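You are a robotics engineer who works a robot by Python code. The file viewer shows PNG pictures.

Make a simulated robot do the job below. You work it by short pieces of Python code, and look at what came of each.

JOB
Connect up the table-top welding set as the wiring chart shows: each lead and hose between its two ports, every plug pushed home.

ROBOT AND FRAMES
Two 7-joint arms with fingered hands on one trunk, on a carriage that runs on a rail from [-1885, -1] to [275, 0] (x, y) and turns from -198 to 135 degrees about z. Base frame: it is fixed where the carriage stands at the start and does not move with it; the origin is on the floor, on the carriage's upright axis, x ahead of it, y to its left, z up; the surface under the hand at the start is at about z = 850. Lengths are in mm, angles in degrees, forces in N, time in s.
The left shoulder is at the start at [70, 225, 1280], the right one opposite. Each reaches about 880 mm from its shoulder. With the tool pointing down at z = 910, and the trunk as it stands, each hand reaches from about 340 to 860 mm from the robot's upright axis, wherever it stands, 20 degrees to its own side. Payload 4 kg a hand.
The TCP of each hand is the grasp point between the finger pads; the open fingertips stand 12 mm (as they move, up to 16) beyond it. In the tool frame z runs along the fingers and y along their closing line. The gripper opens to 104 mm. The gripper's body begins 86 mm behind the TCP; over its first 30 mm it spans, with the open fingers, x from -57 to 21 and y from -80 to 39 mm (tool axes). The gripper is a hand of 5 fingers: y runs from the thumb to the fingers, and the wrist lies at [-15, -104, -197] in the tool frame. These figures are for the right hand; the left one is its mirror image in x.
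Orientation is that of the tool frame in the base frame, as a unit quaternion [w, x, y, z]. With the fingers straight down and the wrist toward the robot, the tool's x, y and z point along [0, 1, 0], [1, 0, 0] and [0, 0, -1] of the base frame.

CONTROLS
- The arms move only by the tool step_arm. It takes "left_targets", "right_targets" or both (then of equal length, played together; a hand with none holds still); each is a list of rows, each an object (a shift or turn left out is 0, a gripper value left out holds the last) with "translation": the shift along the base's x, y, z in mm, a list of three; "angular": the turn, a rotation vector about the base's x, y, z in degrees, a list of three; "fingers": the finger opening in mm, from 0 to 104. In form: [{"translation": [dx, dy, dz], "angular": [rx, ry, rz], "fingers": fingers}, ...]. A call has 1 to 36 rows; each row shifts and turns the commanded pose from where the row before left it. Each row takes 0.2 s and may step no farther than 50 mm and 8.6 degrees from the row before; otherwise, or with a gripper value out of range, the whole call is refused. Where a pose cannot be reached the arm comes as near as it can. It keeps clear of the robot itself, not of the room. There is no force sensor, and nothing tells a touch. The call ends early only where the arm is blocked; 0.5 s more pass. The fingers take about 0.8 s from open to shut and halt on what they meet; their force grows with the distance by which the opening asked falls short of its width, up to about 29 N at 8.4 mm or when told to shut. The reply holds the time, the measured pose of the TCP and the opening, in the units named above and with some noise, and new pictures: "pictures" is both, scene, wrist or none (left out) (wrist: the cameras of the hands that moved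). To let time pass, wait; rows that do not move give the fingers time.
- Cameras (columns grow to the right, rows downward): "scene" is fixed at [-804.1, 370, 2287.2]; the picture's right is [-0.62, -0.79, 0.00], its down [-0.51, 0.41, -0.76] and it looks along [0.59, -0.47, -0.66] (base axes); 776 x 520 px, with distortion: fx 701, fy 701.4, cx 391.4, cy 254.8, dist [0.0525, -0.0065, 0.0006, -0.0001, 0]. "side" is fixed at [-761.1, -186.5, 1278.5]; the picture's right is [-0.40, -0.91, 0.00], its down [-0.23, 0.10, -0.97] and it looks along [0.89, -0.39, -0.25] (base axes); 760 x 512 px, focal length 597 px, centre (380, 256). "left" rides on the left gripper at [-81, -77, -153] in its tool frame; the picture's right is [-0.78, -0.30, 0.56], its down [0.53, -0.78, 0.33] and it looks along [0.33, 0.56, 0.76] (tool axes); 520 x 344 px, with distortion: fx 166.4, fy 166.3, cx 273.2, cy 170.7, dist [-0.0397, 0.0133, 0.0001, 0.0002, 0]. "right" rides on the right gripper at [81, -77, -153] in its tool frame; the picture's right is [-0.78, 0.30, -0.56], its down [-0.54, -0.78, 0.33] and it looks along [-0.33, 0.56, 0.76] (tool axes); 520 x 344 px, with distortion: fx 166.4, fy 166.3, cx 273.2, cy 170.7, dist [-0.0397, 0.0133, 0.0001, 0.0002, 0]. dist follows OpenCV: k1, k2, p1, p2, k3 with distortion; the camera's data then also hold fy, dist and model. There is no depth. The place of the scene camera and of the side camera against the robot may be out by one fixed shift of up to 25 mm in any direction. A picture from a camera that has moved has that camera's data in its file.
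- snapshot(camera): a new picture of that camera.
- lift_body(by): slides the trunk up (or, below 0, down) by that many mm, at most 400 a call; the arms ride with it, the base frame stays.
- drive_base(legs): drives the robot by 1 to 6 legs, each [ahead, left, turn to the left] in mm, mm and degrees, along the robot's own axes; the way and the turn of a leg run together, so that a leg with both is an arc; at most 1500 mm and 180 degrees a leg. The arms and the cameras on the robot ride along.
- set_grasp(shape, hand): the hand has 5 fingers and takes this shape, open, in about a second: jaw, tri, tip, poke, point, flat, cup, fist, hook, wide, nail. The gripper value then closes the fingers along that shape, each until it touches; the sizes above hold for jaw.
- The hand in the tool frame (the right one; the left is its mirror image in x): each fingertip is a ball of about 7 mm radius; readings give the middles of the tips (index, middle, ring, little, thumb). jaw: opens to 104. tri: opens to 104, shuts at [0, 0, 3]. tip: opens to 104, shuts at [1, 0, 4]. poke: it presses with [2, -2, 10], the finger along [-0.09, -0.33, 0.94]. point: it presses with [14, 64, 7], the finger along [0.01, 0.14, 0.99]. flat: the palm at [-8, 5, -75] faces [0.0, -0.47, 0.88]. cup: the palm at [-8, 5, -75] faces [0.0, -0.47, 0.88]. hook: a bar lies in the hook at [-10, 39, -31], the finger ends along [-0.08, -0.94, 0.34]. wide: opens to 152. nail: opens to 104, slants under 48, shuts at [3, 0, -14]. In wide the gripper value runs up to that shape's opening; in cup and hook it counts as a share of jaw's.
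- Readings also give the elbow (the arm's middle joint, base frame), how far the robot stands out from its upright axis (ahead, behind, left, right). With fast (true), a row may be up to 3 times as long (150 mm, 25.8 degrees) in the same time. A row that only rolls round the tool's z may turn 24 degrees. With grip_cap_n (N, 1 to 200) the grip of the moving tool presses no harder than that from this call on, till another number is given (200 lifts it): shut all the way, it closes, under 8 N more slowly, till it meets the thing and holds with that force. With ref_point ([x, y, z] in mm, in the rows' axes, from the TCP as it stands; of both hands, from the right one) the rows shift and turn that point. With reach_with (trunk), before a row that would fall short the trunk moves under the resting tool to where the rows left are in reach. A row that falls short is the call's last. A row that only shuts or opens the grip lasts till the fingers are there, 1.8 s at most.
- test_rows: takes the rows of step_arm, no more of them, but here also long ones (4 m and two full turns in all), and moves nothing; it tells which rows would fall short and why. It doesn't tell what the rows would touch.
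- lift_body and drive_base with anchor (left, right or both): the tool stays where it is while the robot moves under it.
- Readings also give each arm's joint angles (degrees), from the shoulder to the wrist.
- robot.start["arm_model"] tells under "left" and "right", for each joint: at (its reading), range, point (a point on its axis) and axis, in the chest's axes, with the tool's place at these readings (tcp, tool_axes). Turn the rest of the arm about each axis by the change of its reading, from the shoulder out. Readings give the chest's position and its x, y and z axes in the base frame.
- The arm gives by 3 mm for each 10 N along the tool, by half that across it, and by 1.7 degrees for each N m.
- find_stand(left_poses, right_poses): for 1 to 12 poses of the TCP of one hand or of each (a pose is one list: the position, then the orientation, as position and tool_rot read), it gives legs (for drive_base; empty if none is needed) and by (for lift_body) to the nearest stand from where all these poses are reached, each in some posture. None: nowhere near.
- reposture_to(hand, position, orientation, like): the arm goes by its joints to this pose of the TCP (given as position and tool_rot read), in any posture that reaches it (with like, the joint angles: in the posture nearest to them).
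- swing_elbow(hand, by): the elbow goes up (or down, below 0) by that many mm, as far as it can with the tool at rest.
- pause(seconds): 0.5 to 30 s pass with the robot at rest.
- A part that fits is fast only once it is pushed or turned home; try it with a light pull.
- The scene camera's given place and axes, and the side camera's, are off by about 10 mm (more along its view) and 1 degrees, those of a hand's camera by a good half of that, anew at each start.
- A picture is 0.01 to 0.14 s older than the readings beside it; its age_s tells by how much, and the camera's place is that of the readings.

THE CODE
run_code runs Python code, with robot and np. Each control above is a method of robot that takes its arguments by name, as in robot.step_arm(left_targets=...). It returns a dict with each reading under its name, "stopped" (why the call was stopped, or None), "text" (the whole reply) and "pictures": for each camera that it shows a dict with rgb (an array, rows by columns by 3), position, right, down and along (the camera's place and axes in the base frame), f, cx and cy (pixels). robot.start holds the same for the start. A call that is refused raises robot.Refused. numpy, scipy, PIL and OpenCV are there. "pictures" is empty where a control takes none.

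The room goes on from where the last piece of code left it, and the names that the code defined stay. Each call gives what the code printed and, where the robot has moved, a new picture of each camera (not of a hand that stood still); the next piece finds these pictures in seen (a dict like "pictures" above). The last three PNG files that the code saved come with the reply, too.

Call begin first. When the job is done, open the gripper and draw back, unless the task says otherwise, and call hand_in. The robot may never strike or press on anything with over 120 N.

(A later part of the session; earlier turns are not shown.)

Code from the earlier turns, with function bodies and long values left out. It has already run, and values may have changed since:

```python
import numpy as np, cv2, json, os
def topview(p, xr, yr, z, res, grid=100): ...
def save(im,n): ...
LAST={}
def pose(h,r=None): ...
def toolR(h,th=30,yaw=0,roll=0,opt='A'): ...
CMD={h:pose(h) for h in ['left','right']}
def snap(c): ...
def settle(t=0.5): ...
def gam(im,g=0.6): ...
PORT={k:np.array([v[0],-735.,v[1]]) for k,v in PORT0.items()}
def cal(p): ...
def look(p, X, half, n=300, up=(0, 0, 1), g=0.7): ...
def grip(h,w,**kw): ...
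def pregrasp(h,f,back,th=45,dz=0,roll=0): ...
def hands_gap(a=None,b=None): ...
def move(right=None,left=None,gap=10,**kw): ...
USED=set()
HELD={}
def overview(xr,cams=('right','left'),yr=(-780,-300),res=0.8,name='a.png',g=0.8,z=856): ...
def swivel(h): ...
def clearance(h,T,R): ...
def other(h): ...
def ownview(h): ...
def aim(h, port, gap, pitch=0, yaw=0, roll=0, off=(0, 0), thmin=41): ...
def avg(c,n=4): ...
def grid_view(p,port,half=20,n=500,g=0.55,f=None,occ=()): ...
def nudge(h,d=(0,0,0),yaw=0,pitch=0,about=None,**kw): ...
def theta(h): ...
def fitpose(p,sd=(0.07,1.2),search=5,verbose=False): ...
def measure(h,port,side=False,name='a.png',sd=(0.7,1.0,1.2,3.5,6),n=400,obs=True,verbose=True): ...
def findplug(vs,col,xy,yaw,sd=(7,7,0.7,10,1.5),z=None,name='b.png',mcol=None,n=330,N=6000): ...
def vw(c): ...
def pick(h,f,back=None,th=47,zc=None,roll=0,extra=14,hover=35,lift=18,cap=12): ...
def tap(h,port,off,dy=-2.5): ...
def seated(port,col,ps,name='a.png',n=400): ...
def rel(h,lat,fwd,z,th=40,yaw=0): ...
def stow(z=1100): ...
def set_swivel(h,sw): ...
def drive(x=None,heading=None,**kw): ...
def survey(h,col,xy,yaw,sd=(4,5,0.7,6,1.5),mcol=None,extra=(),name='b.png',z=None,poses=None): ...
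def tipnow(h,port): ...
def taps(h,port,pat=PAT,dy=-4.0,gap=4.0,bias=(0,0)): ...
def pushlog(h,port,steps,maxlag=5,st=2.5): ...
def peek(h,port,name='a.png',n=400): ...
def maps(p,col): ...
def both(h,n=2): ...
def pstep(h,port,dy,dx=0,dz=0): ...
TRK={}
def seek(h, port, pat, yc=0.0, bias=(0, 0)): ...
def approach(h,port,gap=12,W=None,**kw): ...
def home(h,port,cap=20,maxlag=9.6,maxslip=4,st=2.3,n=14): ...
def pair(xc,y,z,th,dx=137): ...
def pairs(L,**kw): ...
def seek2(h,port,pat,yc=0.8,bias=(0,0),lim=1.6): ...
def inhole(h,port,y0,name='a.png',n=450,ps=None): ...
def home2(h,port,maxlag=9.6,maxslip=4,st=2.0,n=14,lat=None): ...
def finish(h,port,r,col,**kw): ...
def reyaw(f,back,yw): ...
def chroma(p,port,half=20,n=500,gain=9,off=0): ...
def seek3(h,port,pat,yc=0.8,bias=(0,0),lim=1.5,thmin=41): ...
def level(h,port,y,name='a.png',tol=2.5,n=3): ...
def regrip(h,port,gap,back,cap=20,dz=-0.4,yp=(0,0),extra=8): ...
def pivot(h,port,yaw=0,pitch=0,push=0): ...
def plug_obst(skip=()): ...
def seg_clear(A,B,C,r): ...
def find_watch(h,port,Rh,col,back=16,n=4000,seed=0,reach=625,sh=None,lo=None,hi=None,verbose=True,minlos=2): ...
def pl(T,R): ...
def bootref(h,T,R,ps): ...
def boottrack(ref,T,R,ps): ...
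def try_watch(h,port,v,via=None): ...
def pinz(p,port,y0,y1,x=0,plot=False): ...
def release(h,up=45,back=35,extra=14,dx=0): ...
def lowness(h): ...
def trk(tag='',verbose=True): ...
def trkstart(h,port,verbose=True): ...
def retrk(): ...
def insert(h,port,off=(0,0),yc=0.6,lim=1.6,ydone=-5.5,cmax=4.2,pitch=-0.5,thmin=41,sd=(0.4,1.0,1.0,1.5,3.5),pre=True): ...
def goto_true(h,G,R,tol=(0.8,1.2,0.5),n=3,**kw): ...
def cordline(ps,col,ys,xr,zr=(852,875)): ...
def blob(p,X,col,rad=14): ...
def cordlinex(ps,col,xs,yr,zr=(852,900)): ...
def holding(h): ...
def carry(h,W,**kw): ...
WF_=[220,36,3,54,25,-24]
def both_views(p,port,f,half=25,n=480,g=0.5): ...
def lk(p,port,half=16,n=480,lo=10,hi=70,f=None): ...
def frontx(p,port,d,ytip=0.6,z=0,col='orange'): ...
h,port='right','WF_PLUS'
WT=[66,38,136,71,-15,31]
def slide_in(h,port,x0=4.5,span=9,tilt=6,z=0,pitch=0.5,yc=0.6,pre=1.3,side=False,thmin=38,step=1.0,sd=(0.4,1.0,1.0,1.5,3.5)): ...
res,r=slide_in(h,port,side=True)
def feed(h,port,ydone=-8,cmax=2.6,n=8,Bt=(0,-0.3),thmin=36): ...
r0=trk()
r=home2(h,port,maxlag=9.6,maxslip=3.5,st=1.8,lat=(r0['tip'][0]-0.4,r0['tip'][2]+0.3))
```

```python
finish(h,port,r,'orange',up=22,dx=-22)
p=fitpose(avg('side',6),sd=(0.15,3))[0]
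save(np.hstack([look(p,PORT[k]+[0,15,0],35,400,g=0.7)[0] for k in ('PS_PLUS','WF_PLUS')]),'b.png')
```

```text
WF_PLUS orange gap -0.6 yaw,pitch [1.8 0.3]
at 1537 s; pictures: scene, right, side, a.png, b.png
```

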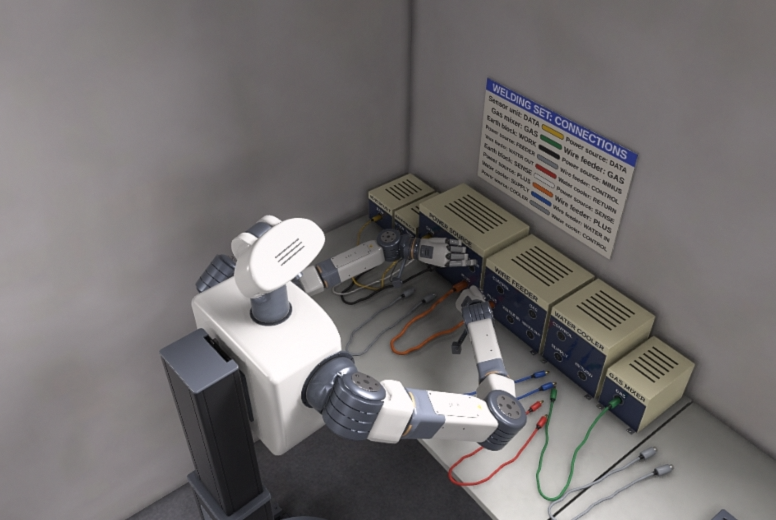

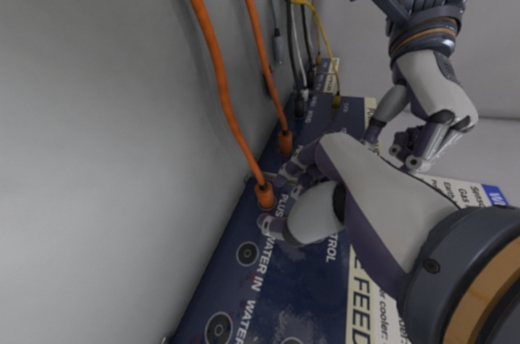

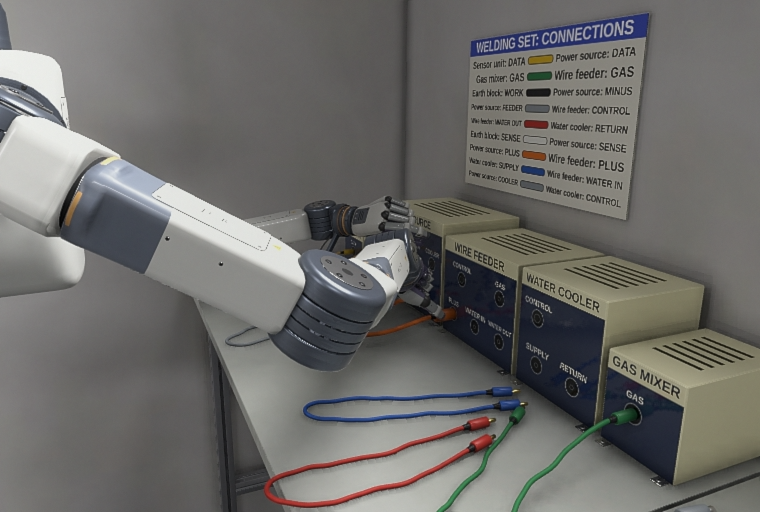

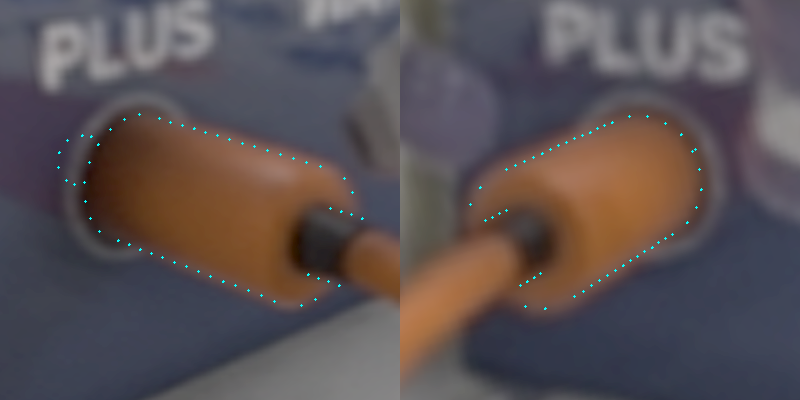

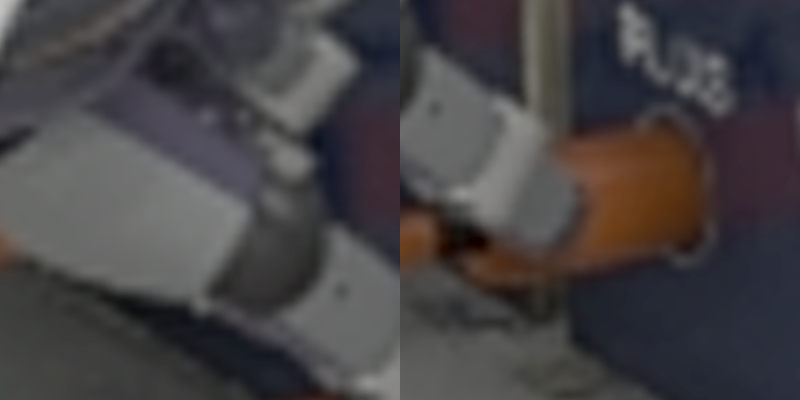

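```python
T,R=CMD['right']
move(right=(np.array([60,-640,960.]),toolR('right',40,0)),quiet=True)
move(left=(np.array([300,-630,1050.]),toolR('left',45,0)),quiet=True)
stow(1050); drive(-25)
move(right=(np.array([-250,-620,1000.]),toolR('right',35,0)),quiet=True)
print(LAST['right_elbow'],swivel('right'))
f=survey('left','blue',(-77,-707),-18,extra=('right',),poses=[((-20,5,80),28,-5),((0,5,45),45,-15)])
```

```text
left swivel (34, 236, 459) [511.5, -249.5, 1031.2]
right swivel (52, 248, 437) [-304.9, -307.5, 1077.1]
drive None [-29.2, -0.7, -86.4] [-128.6 -630.1 1052.5] [ 181.6 -608.1 1048.2]
[-499.7, -244.8, 1085.3] (59, 241, 454)
blue F [ -77.  -707.3  858.9] yp [-19.   -0.2] n [55, 46, 58] score 91
at 1554 s; pictures: scene, right, left, side, b.png
```

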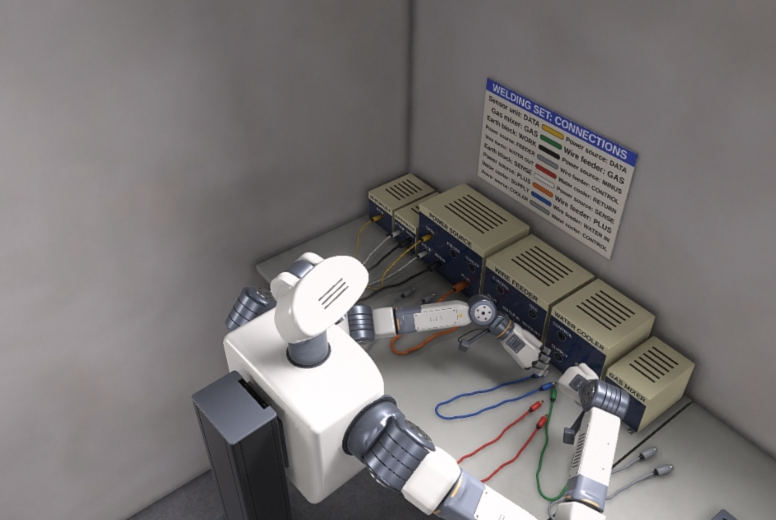

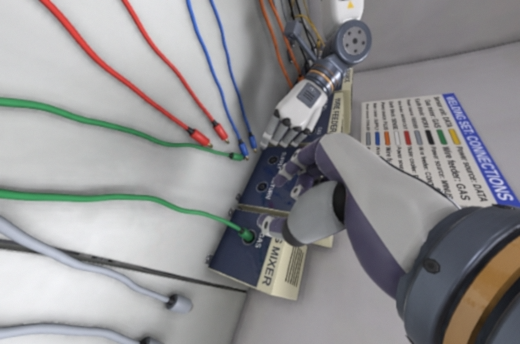

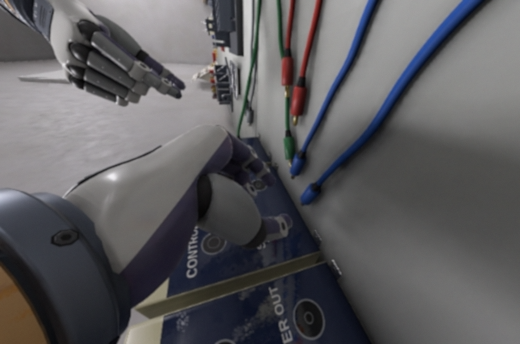

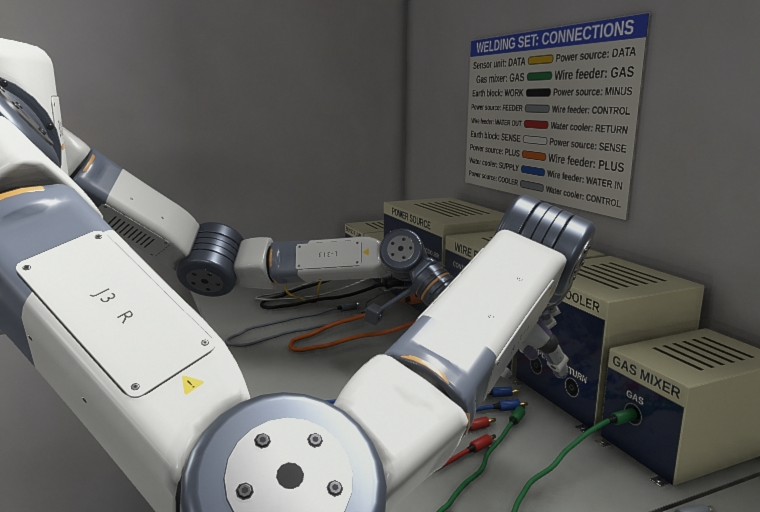

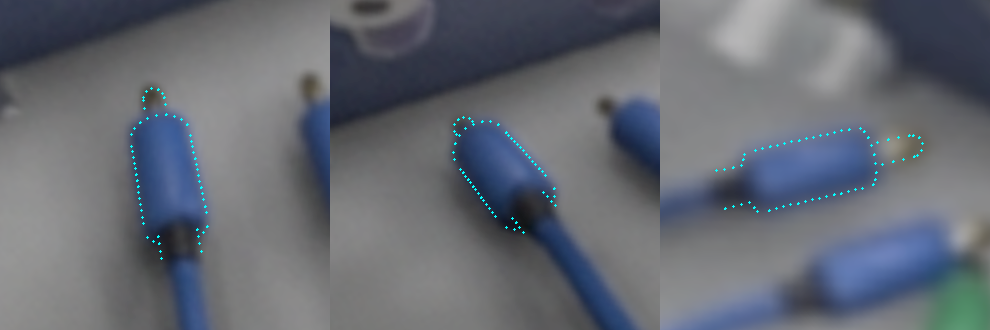

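```python
h,port='left','WF_WIN'
pick(h,f,back=16,cap=12,th=49,zc=858.3,extra=12)
print(holding(h),lowness(h))
carry(h,[(np.array([-10,-680,890.]),toolR(h,48,-8)),(np.array([90,-680,897.]),toolR(h,47,0))],step=12,ast=5)
print(holding(h),lowness(h))
T,R=aim(h,port,10)
for w in (WF_,WT): find_watch(h,port,R,'blue',back=16,reach=640,lo=list(np.array(w)-1.),hi=list(np.array(w)+1.),n=30,minlos=-10)
v=find_watch(h,port,R,'blue',back=16,reach=610,lo=[50,25,60,45,-35,0.],hi=[160,80,140,72,5,32.],minlos=1); print(try_watch(h,port,v))
```

```text
left pick err [ 1.4 -0.2  0.4] w 9.0 [-1.4, 9.9, 3.4] [0.3, -14.8, 3.2]
True (-0.6, 16.7)
True (-1.5, 16.9)
[220.0, 37.0, 4.0, 54.0, 26.0, -24.0] (np.float64(2.1121807283299154), np.float64(0.6786593832839264), np.float64(0.6060733871648326), np.float64(0.7384787963082179), array([ 1.8, -1.9,  5.5,  6. ,  8. ]), array([-202.,  216.,   56.]), array([374.,  71.]), np.float64(64.0573049856399))
[65.0, 39.0, 135.0, 72.0, -15.0, 31.0] (np.float64(1.9656624752196787), np.float64(0.6401510062685251), np.float64(0.5507599101937197), np.float64(0.9363241892799045), array([-1.3, -4.9,  1.9,  2. ,  4.9]), array([-157.,  188.,   68.]), array([151., 184.]), np.float64(18.178757570207267))
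[74.0, 38.0, 128.0, 72.0, -29.0, 32.0] (np.float64(2.127145193261137), np.float64(0.5125669683300067), np.float64(0.6051466996632013), np.float64(0.8800404421337055), array([ 8.4,  3.8, 12.8,  2.1,  3.1]), array([-198.,  160.,   60.]), array([160., 194.]), np.float64(17.439904345466317))
(True, 'every row is in reach\nright fingertips at the last pose, as now bent (base frame): [[42.0, -705.0, 1036.0], [-12.0, -682.0, 1042.0], [-24.0, -686.0, 1055.0], [-33.0, -687.0, 1065.0], [4.0, -725.0, 100')
at 1564 s; pictures: scene, left, side
```

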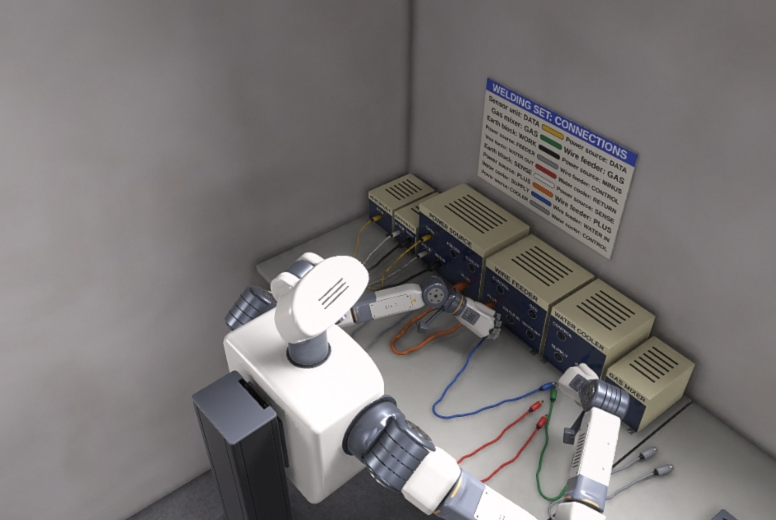

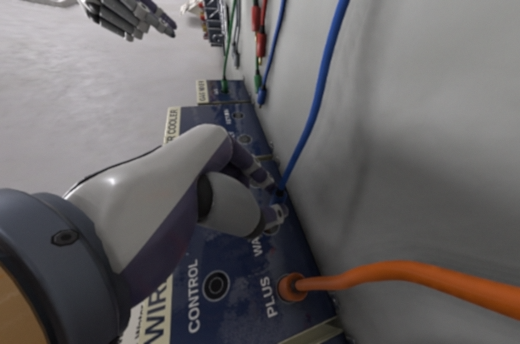

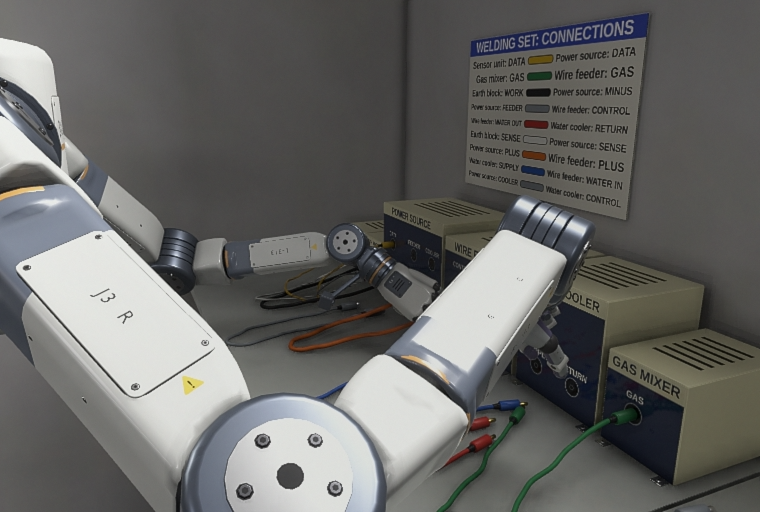

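```python
WH2=[75,38,128,71,-29,31]
move(right=(np.array([-90,-660,1030.]),toolR('right',55,10)),quiet=True)
approach(h,port,gap=10,W=WH2)
f=measure(h,port,side=False); print(lowness(h),theta(h),swivel('right'))
p=fitpose(avg('side',4),sd=(0.15,3))[0]
save(np.hstack([grid_view(p,port,27,400,f=f)[0],ownview(h)[:400,:400] if ownview(h) is not None and ownview(h).shape[0]>=400 else np.zeros((400,400,3),np.uint8)]),'b.png')
```

```text
left prior [ 1.8 -2.1 16.2  0.  -4.3] fit [ 1.7 -2.1 16.4  1.4 -0.1] n [21, 25]
tip-port [-0.2  9.8  2. ] yaw,pitch [1.3 4.3] theta 49.3 marks [17, 12] w 9.3
(-1.1, 16.5) 49.32398730274972 (24, 164, 577)
Traceback (most recent call last):
  File "code245", line 6, in <module>
    save(np.hstack([grid_view(p,port,27,400,f=f)[0],ownview(h)[:400,:400] if ownview(h) is not None and ownview(h).shape[0]>=400 else np.zeros((400,400,3),np.uint8)]),'b.png')
                                                                                                        ^^^^^^^^^^^^^^^^
AttributeError: 'dict' object has no attribute 'shape'
at 1569 s; pictures: scene, right, left, side, a.png
```

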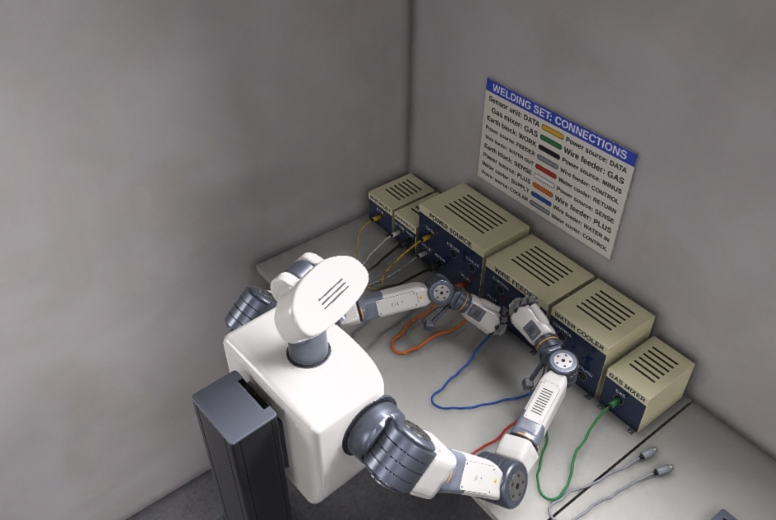

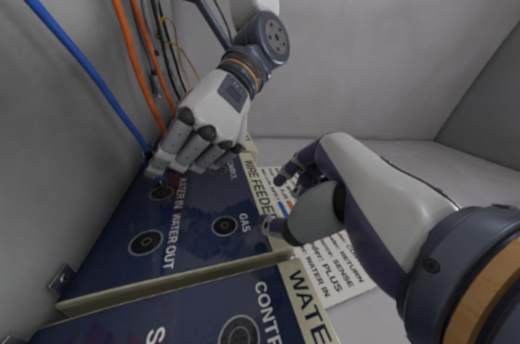

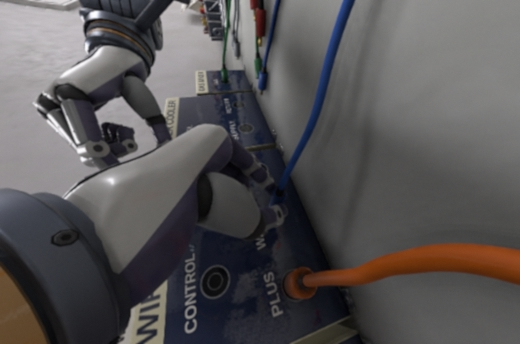

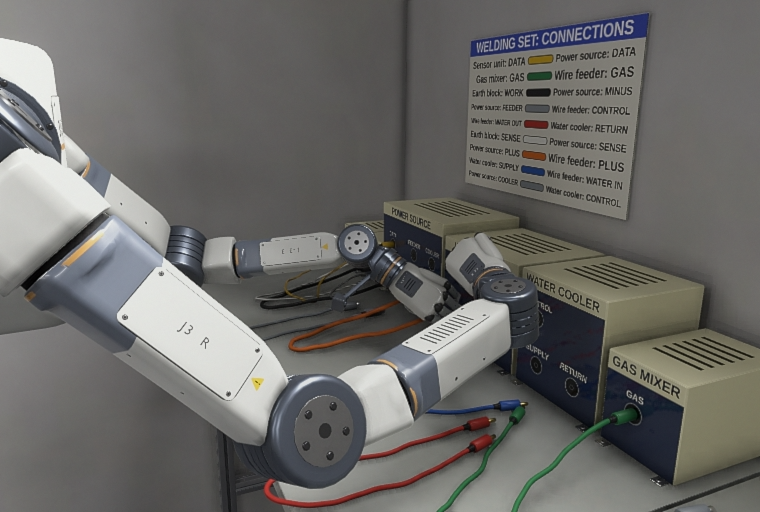

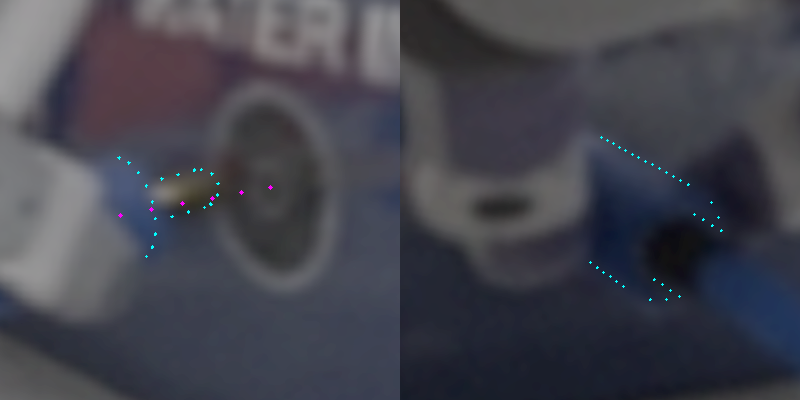

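```python
print(LAST['right_elbow'])
res,r=slide_in(h,port,x0=3.5,span=7.5,tilt=5,step=0.9,thmin=41); print(res)
if res=='in':
    r=feed(h,port,ydone=-6.5,thmin=41); x,pc=inhole(h,port,r['y']); print(theta(h),clearance(h,*pose(h))[:2])
save(np.hstack([grid_view(p,port,30,400)[0] for p in TRK['ps']]),'b.png')
```

```text
[-285.7, -314.7, 999.6]
tip-port [ 0.1 10.2  1.9] yaw,pitch [1.9 4.3] theta 49.3 marks [17, 12] w 9.3
tip-port [-3.1  4.8  0.9] yaw,pitch [-5.3  1.6] theta 45.1 marks [17, 7] w 9.3
   lowness,back (-1.1, 16.6)
    y 1.2 c 1.4 hand [-3.5 -0.1  1.5] boot [1.9 0.8] slip [1.2 1.3 0.5] [0.08, 0.48]
    y 1.8 c 1.9 hand [-2.5  0.   0.7] boot [ 2.7 -0.5] slip [ 0.9  1.7 -0. ] [0.1, 0.33]
    y -1.1 c -1.4 hand [-0.8 -1.1  0. ] boot [ 3.8 -3. ] slip [ 0.4  0.  -1.8] [0.13, 0.36]
    y -1.9 c -1.2 hand [-0.3 -2.3  0. ] boot [ 4.6 -3. ] slip [ 0.7  0.4 -1.7] [0.14, 0.52]
in
    y -2.8 c -0.1 hand [-0.4 -2.7  0.6] boot [ 2.6 -2.4] slip [-0.5 -0.6  0.1] [0.05, 0.25]
    y -3.1 c 0.4 hand [-0.3 -2.8  0.6] boot [ 1.1 -2.1] slip [-0.6 -0.9 -0.2] [0.05, 0.34]
    y -3.9 c 0.9 hand [-0.6 -3.8  0.4] boot [ 0.1 -2.1] slip [-0.5 -0.7 -0.3] [0.07, 0.36]
    y -4.4 c 1.9 hand [-1.3 -4.8  1.4] boot [-1.  -0.8] slip [-0.9 -0.2 -0.1] [0.16, 0.43]
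    y -5.2 c 2.4 hand [-0.8 -5.8  1.6] boot [ 0.3 -0.4] slip [-0.7  0.  -0. ] [0.13, 0.41]
    y -7.7 c 1.3 hand [-0.8 -7.8  1.9] boot [0.  0.2] slip [-0.8 -0.5  0.3] [0.14, 0.32]
gap 6.9 yaw 0.6 pitch 0.7 pinch rel port [-0.1 24.4  0.6] pinch back 17.5 pinch-axis [0.2 0.  0.9]
43.98968486357273 [(np.float64(17.4), 'lilk', 'box'), (np.float64(22.5), 'ringk', 'box')]
at 1583 s; pictures: scene, left, side, a.png, b.png
```

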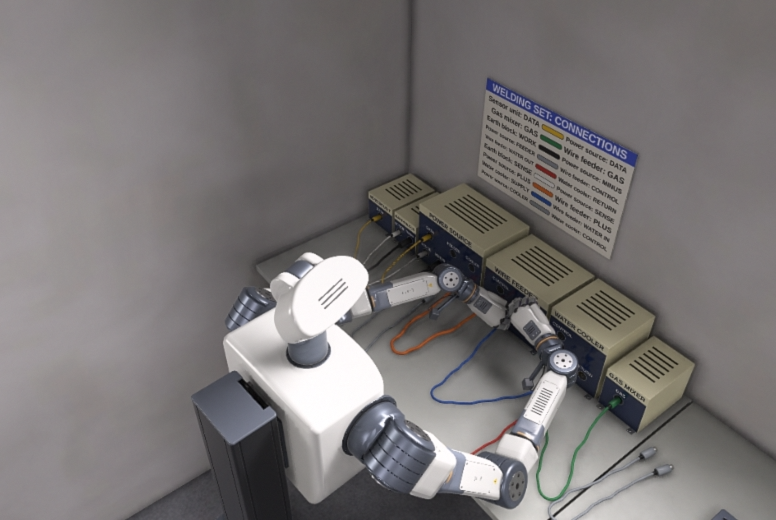

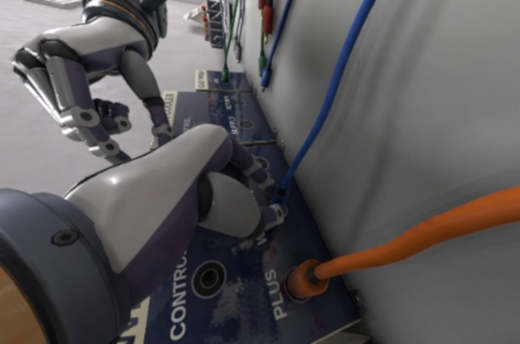

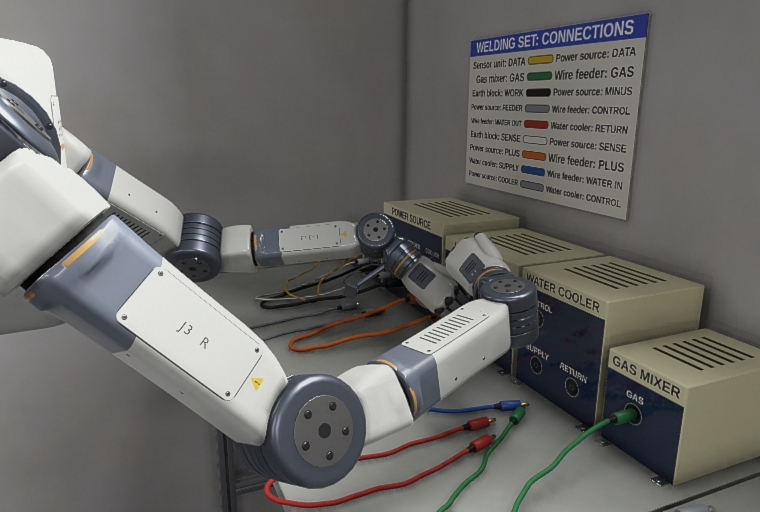

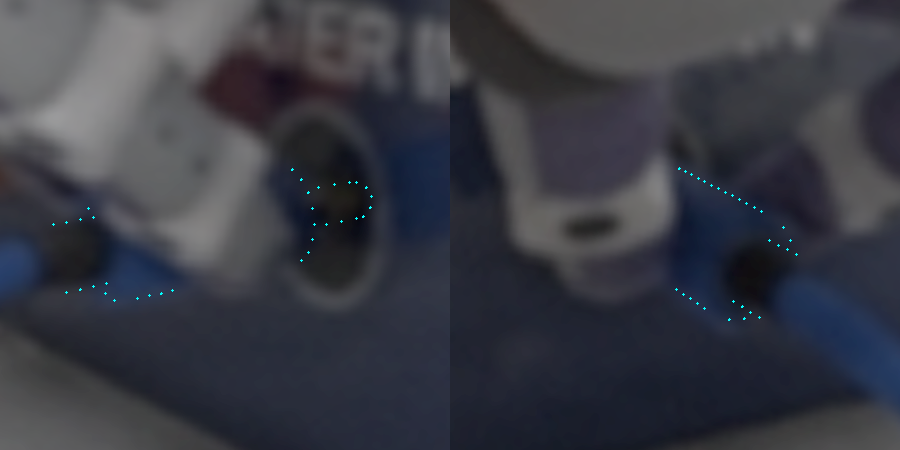

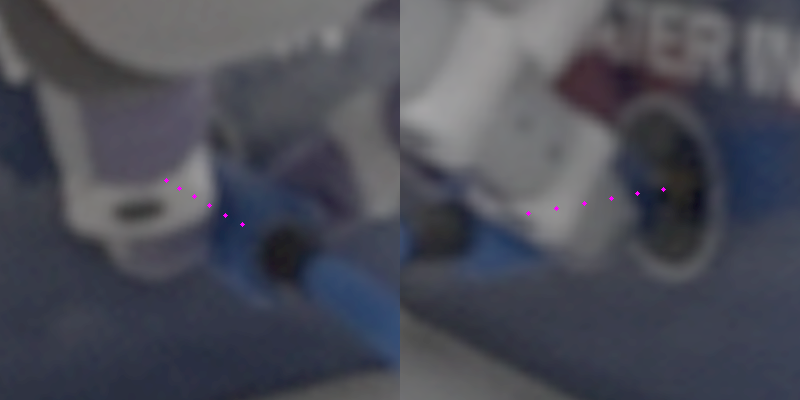

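```python
retrk(); grip(h,0,grip_cap_n=20); settle(); r0=trk()
r=home2(h,port,maxlag=8.3,maxslip=3.5,st=1.8,lat=(r0['tip'][0],r0['tip'][2]-0.3))
```

```text
hand [-0.6 -8.   2. ] plug y -7.8 boot [-0.2  0.3] lag [0.2 0.2 0.6] slip [-0.5  0.1  0. ] [0.06, 0.04] w 7.3
0 hand [-0.7 -8.7  2. ] plug y -8.3 boot [-0.6  0.3] lag [0.1 1.3 0.9] slip [-0.8  0.3  0. ] [0.06, 0.07] w 7.3
1 hand [-0.7 -9.1  2.1] plug y -8.8 boot [-0.6  0.5] lag [0.  2.7 1.3] slip [-0.8  0.2 -0. ] [0.08, 0.07] w 7.4
2 hand [ -0.8 -10.4   1.6] plug y -9.4 boot [-0.7 -0.6] lag [-0.1  3.2  1.1] slip [-0.8  0.9 -0.6] [0.07, 0.17] w 7.5
3 hand [ -0.8 -11.4   1.5] plug y -10.1 boot [-0.5 -0.6] lag [-0.2  4.   0.9] slip [-0.6  1.1 -0.5] [0.1, 0.14] w 7.5
4 hand [ -0.6 -11.6   2. ] plug y -10.6 boot [-0.4  0.4] lag [-0.2  5.6  1.4] slip [-0.7  0.9 -0.1] [0.09, 0.18] w 7.5
5 hand [ -0.6 -14.7   1.8] plug y -14.3 boot [-0.3 -0. ] lag [-0.2  4.3  1.4] slip [-0.6  0.2 -0.3] [0.08, 0.11] w 7.5
6 hand [ -0.6 -15.2   2. ] plug y -14.6 boot [-0.2  0.2] lag [-0.1  5.6  1.6] slip [-0.6  0.4 -0.2] [0.11, 0.1] w 7.6
7 hand [ -0.7 -15.8   2.1] plug y -14.7 boot [-0.4  0.5] lag [-0.2  6.8  2. ] slip [-0.7  1.  -0.1] [0.13, 0.12] w 7.4
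8 hand [ -0.9 -17.    3.1] plug y -14.5 boot [-0.5  0.5] lag [-0.5  7.4  3.3] slip [-0.6  2.4 -1. ] [0.18, 0.13] w 7.4
9 hand [ -0.9 -17.9   3.2] plug y -14.5 boot [-0.2  0.3] lag [-0.6  8.3  4.4] slip [-0.3  3.3 -1.4] [0.17, 0.21] w 8.0
theta 43.8 [(np.float64(6.5), 'lilk', 'box'), (np.float64(11.6), 'ringk', 'box')]
at 1594 s; pictures: scene, right, left, side, b.png
```

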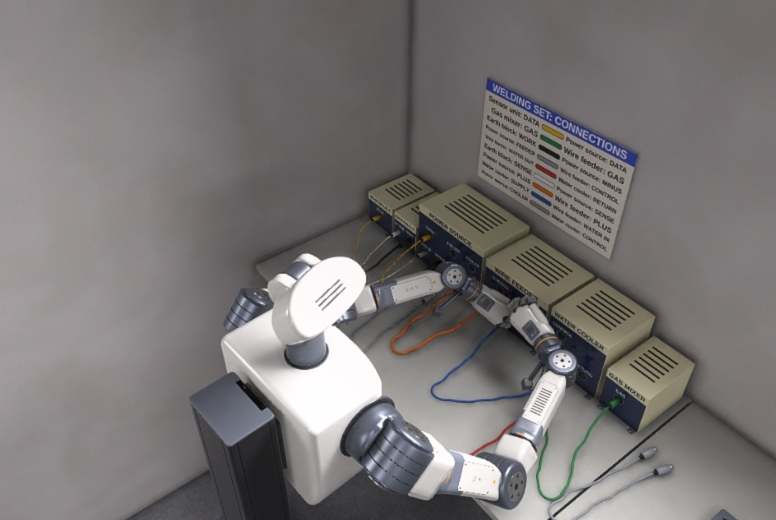

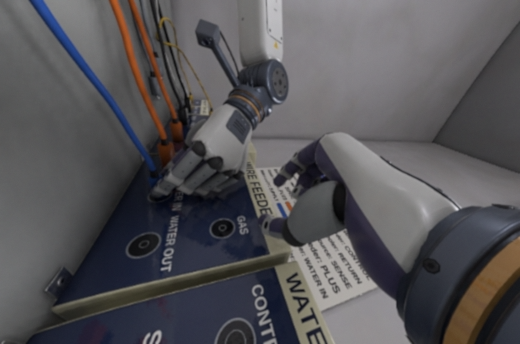

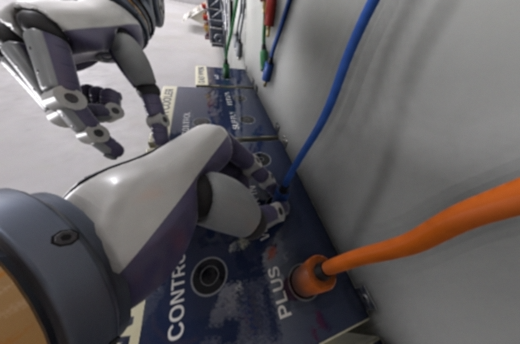

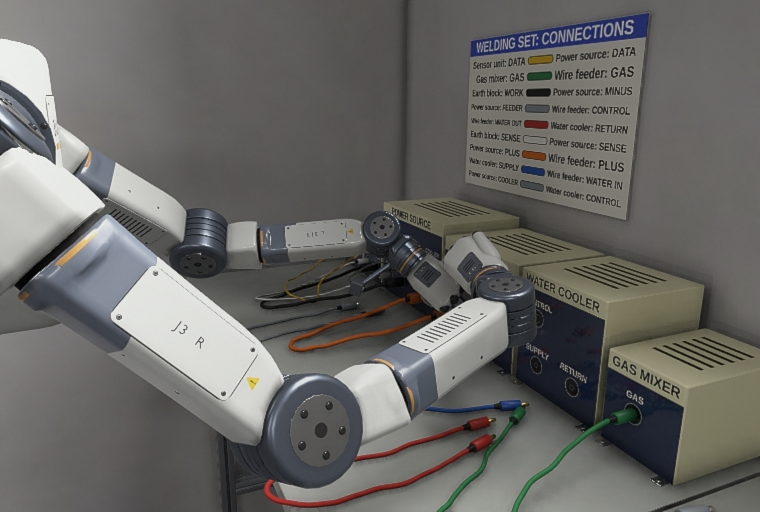

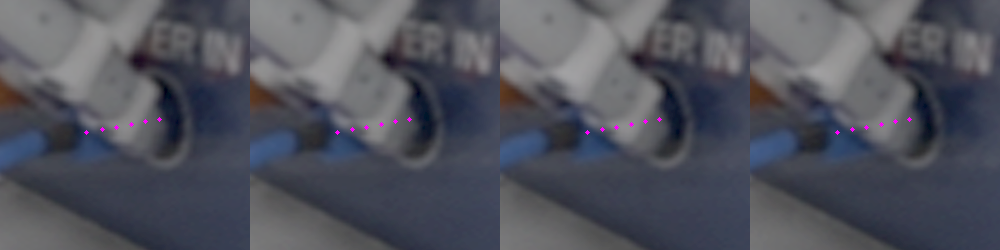

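```python
finish(h,port,r,'blue',up=30,dx=22)
move(left=(np.array([150,-650,970.]),toolR('left',40,0)),quiet=True)
move(right=[(np.array([-40,-660,1030.]),toolR('right',55,10)),(np.array([-95,-640,950.]),toolR('right',28,-15))],quiet=True); settle()
overview((-350,150),cams=('right',),res=0.6,name='b.png'); print(swivel('right'),LAST['right_elbow'])
```

```text
Traceback (most recent call last):
  File "code248", line 1, in <module>
    finish(h,port,r,'blue',up=30,dx=22)
    ~~~~~~^^^^^^^^^^^^^^^^^^^^^^^^^^^^^
  File "code125", line 2, in finish
    nudge(h,r['lag']*[0.9,1,0.9]-[0,0.7,0],margin=-14); release(h,**kw); USED.add(port)
                                                        ~~~~~~~^^^^^^^^
  File "code152", line 3, in release
    move(**{h:[(T-R[:,2]*18,R),(T+[dx,back,up],R)]},step=12,quiet=True,margin=-10); settle(); HELD.pop(h)
    ~~~~^^^^^^^^^^^^^^^^^^^^^^^^^^^^^^^^^^^^^^^^^^^^^^^^^^^^^^^^^^^^^^^^^^^^^^^^^^
  File "code31", line 50, in move
    if g[0]<min(gap,g0-0.01): raise RuntimeError(f'hands too near {g}')
                              ^^^^^^^^^^^^^^^^^^^^^^^^^^^^^^^^^^^^^^^^^
RuntimeError: hands too near (np.float64(8.9), 'tip', 'mcp')
at 1597 s; pictures: scene, right, left, side
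```

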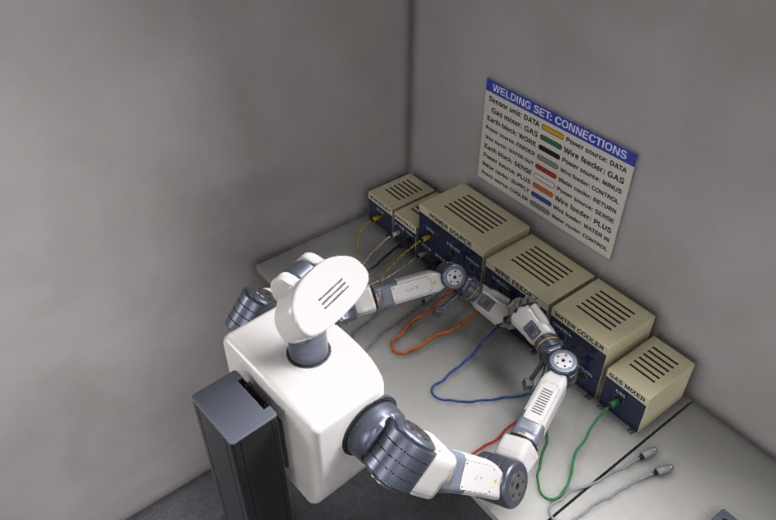

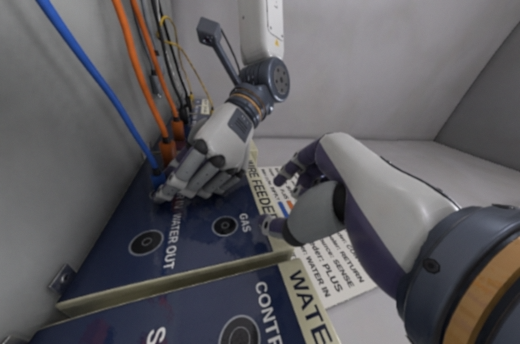

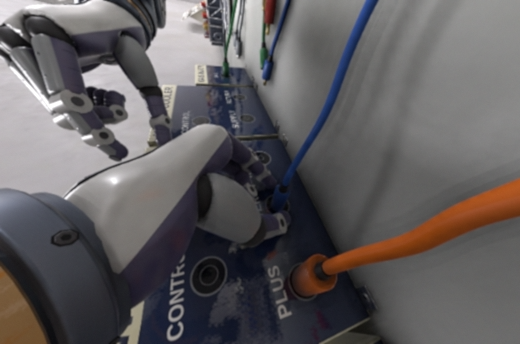

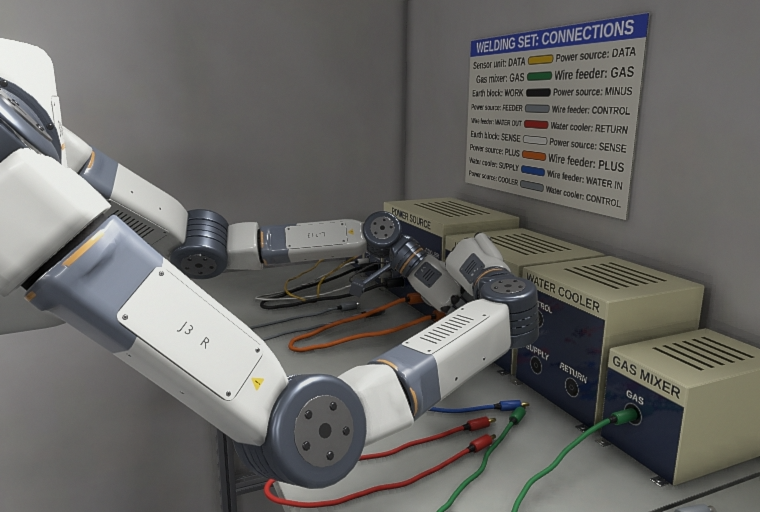

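```python
def shift_obs(h,dx=28):
    o=other(h); sg=1 if h=='right' else -1; T,R=CMD[o]; move(**{o:(T+[sg*dx,8,6],R)},quiet=True,step=15)
def finish2(h,port,r,col,**kw):
    nudge(h,r['lag']*[0.9,1,0.9]-[0,0.7,0],margin=-14)
    if hands_gap()[0]<45: shift_obs(h)
    release(h,**kw); USED.add(port)
    ps=[fitpose(avg(c,4))[0] for c in (other(h),h)]
    return seated(port,col,ps)
shift_obs(h); release(h,up=35,dx=18); USED.add(port)
seated(port,'blue',[fitpose(avg(c,4))[0] for c in (other(h),h)])
move(left=(np.array([150,-650,970.]),toolR('left',40,0)),quiet=True)
move(right=[(np.array([-40,-660,1030.]),toolR('right',55,10)),(np.array([-95,-640,950.]),toolR('right',28,-15))],quiet=True); settle()
overview((-350,150),cams=('right',),res=0.6,name='b.png'); print(swivel('right'),LAST['right_elbow'])
```

```text
WF_WIN blue gap -0.0 yaw,pitch [-0.2  0.3]
(47, 229, 472) [-380.5, -312.3, 1036.6]
at 1604 s; pictures: scene, right, left, side, a.png, b.png
```

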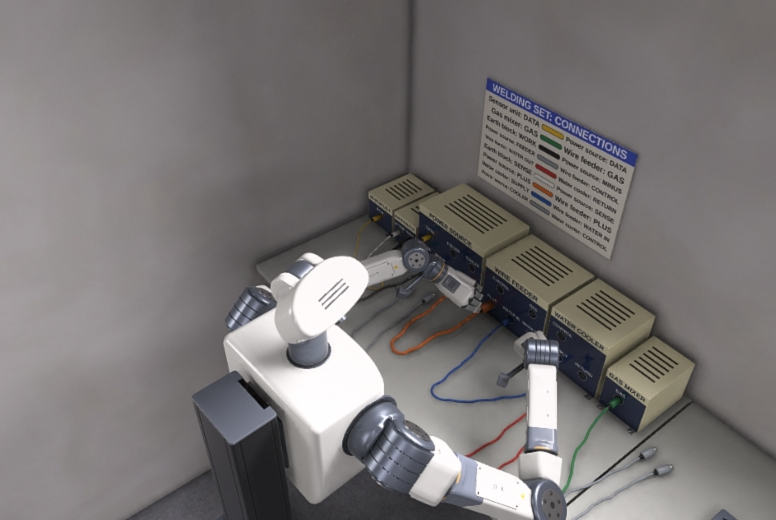

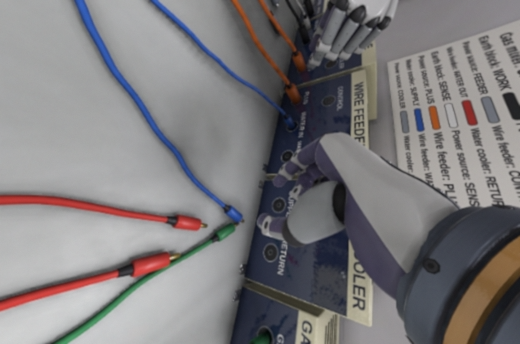

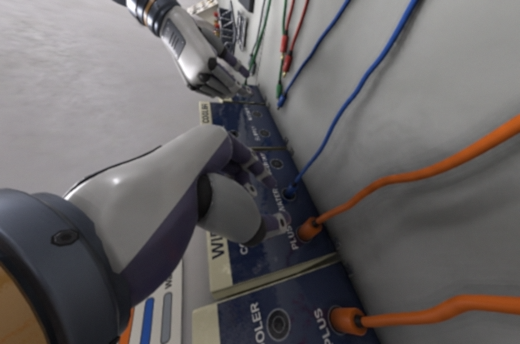

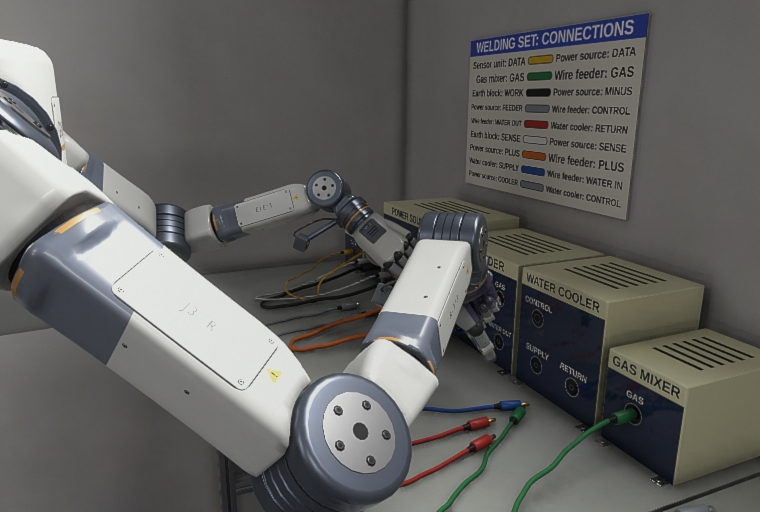

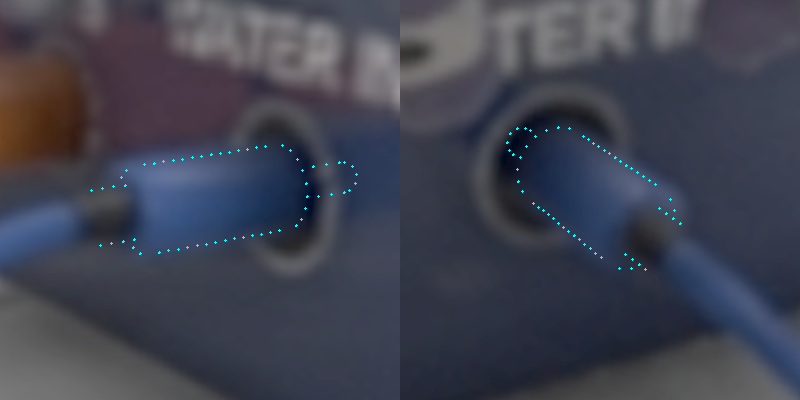

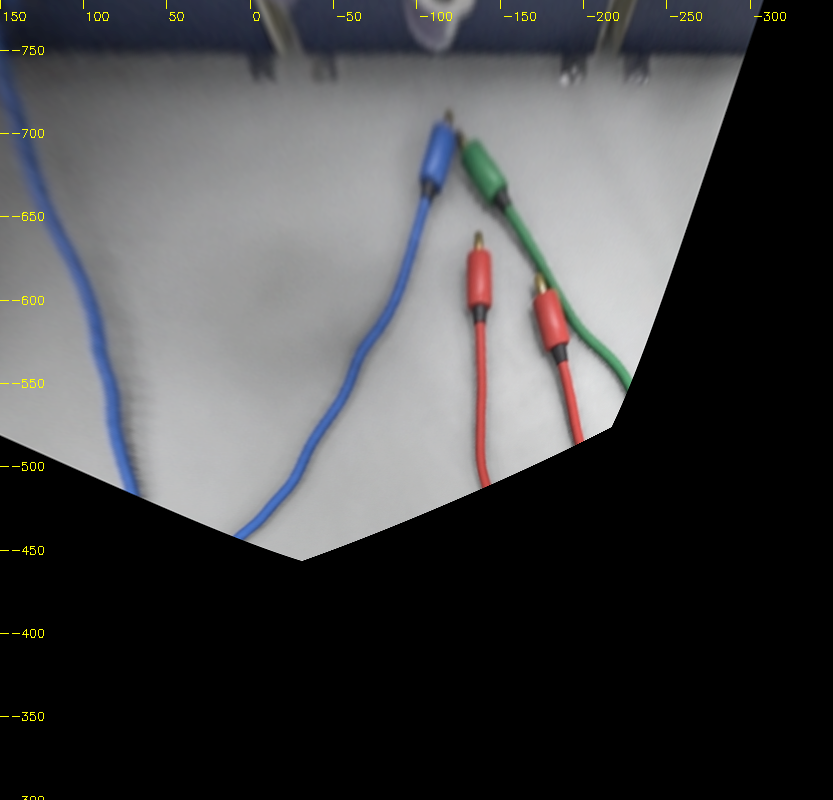

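```python
p=vw('right'); fb=findplug([p],'blue',(-116,-700),-15,name=None)
move(left=(np.array([170,-640,1000.]),toolR('left',40,0)),quiet=True)
fg=survey('right','green',(-132,-690),32,poses=[((15,0,80),28,10),((0,0,45),45,28)])
T,R=pregrasp('right',fg,16,47); print(clearance('right',T,R)[:3])
```

```text
blue F [-117.5 -695.7  857.8] yp [-16.6  -0.4] n [54] score 35
green F [-133.7 -683.5  859.7] yp [34.9 -0.2] n [56, 46] score 67
[(np.float64(23.2), 'idxk', 'table'), (np.float64(28.6), 'cam', 'table'), (np.float64(30.3), 'midk', 'table')]
at 1608 s; pictures: scene, right, left, side, b.png
```

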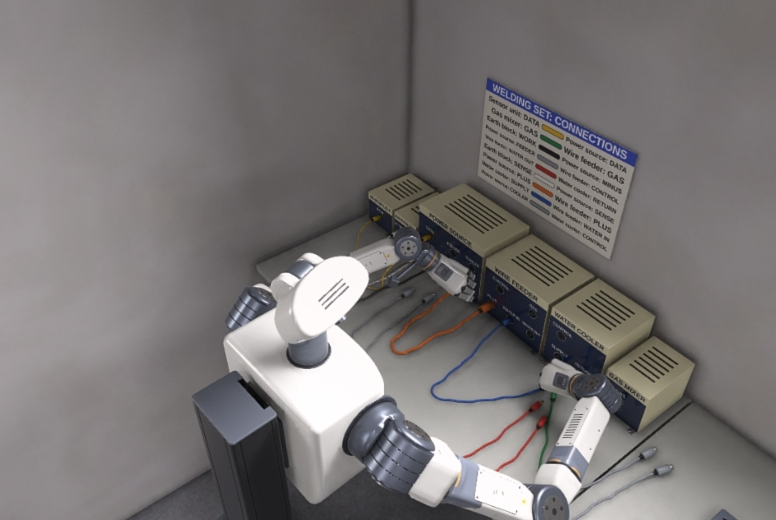

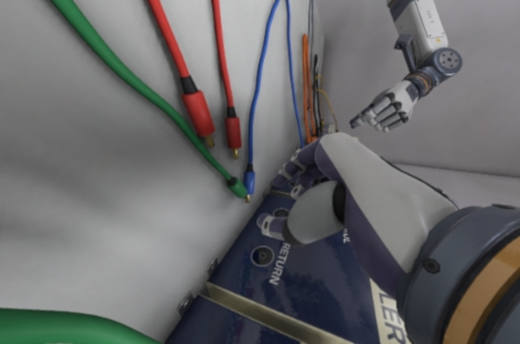

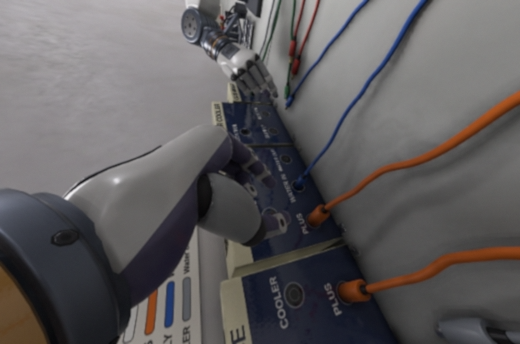

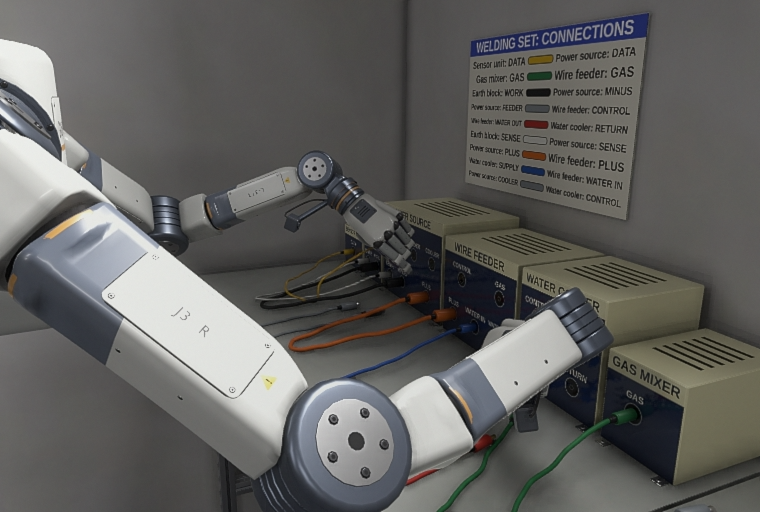

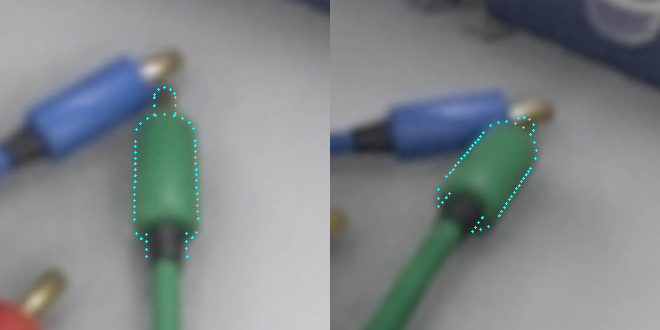

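```python
h='right'
pick(h,fg,back=16,cap=12,th=47,zc=858.5,extra=10,lift=10)
print(holding(h),lowness(h))
carry(h,[(np.array([-190,-665,885.]),toolR(h,47,20)),(np.array([-240,-650,915.]),toolR(h,47,5)),(np.array([-320,-640,918.]),toolR(h,47,-12)),(np.array([-385,-625,915.]),toolR(h,47,-25))],step=12,ast=5)
settle(1.0); print(holding(h),lowness(h),LAST['right_elbow'])
save(gam(topview(cal(snap('scene')),(-500,200),(-800,-280),856,0.8,50),0.9),'a.png')
```

```text
right pick err [0.1 0.5 0.8] w 9.2 [0.9, 12.1, 3.9] [0.2, -13.2, 3.2]
True (-0.9, 16.6)
True (-1.2, 16.4) [-515.6, -155.2, 1053.5]
at 1623 s; pictures: scene, right, side, a.png
```

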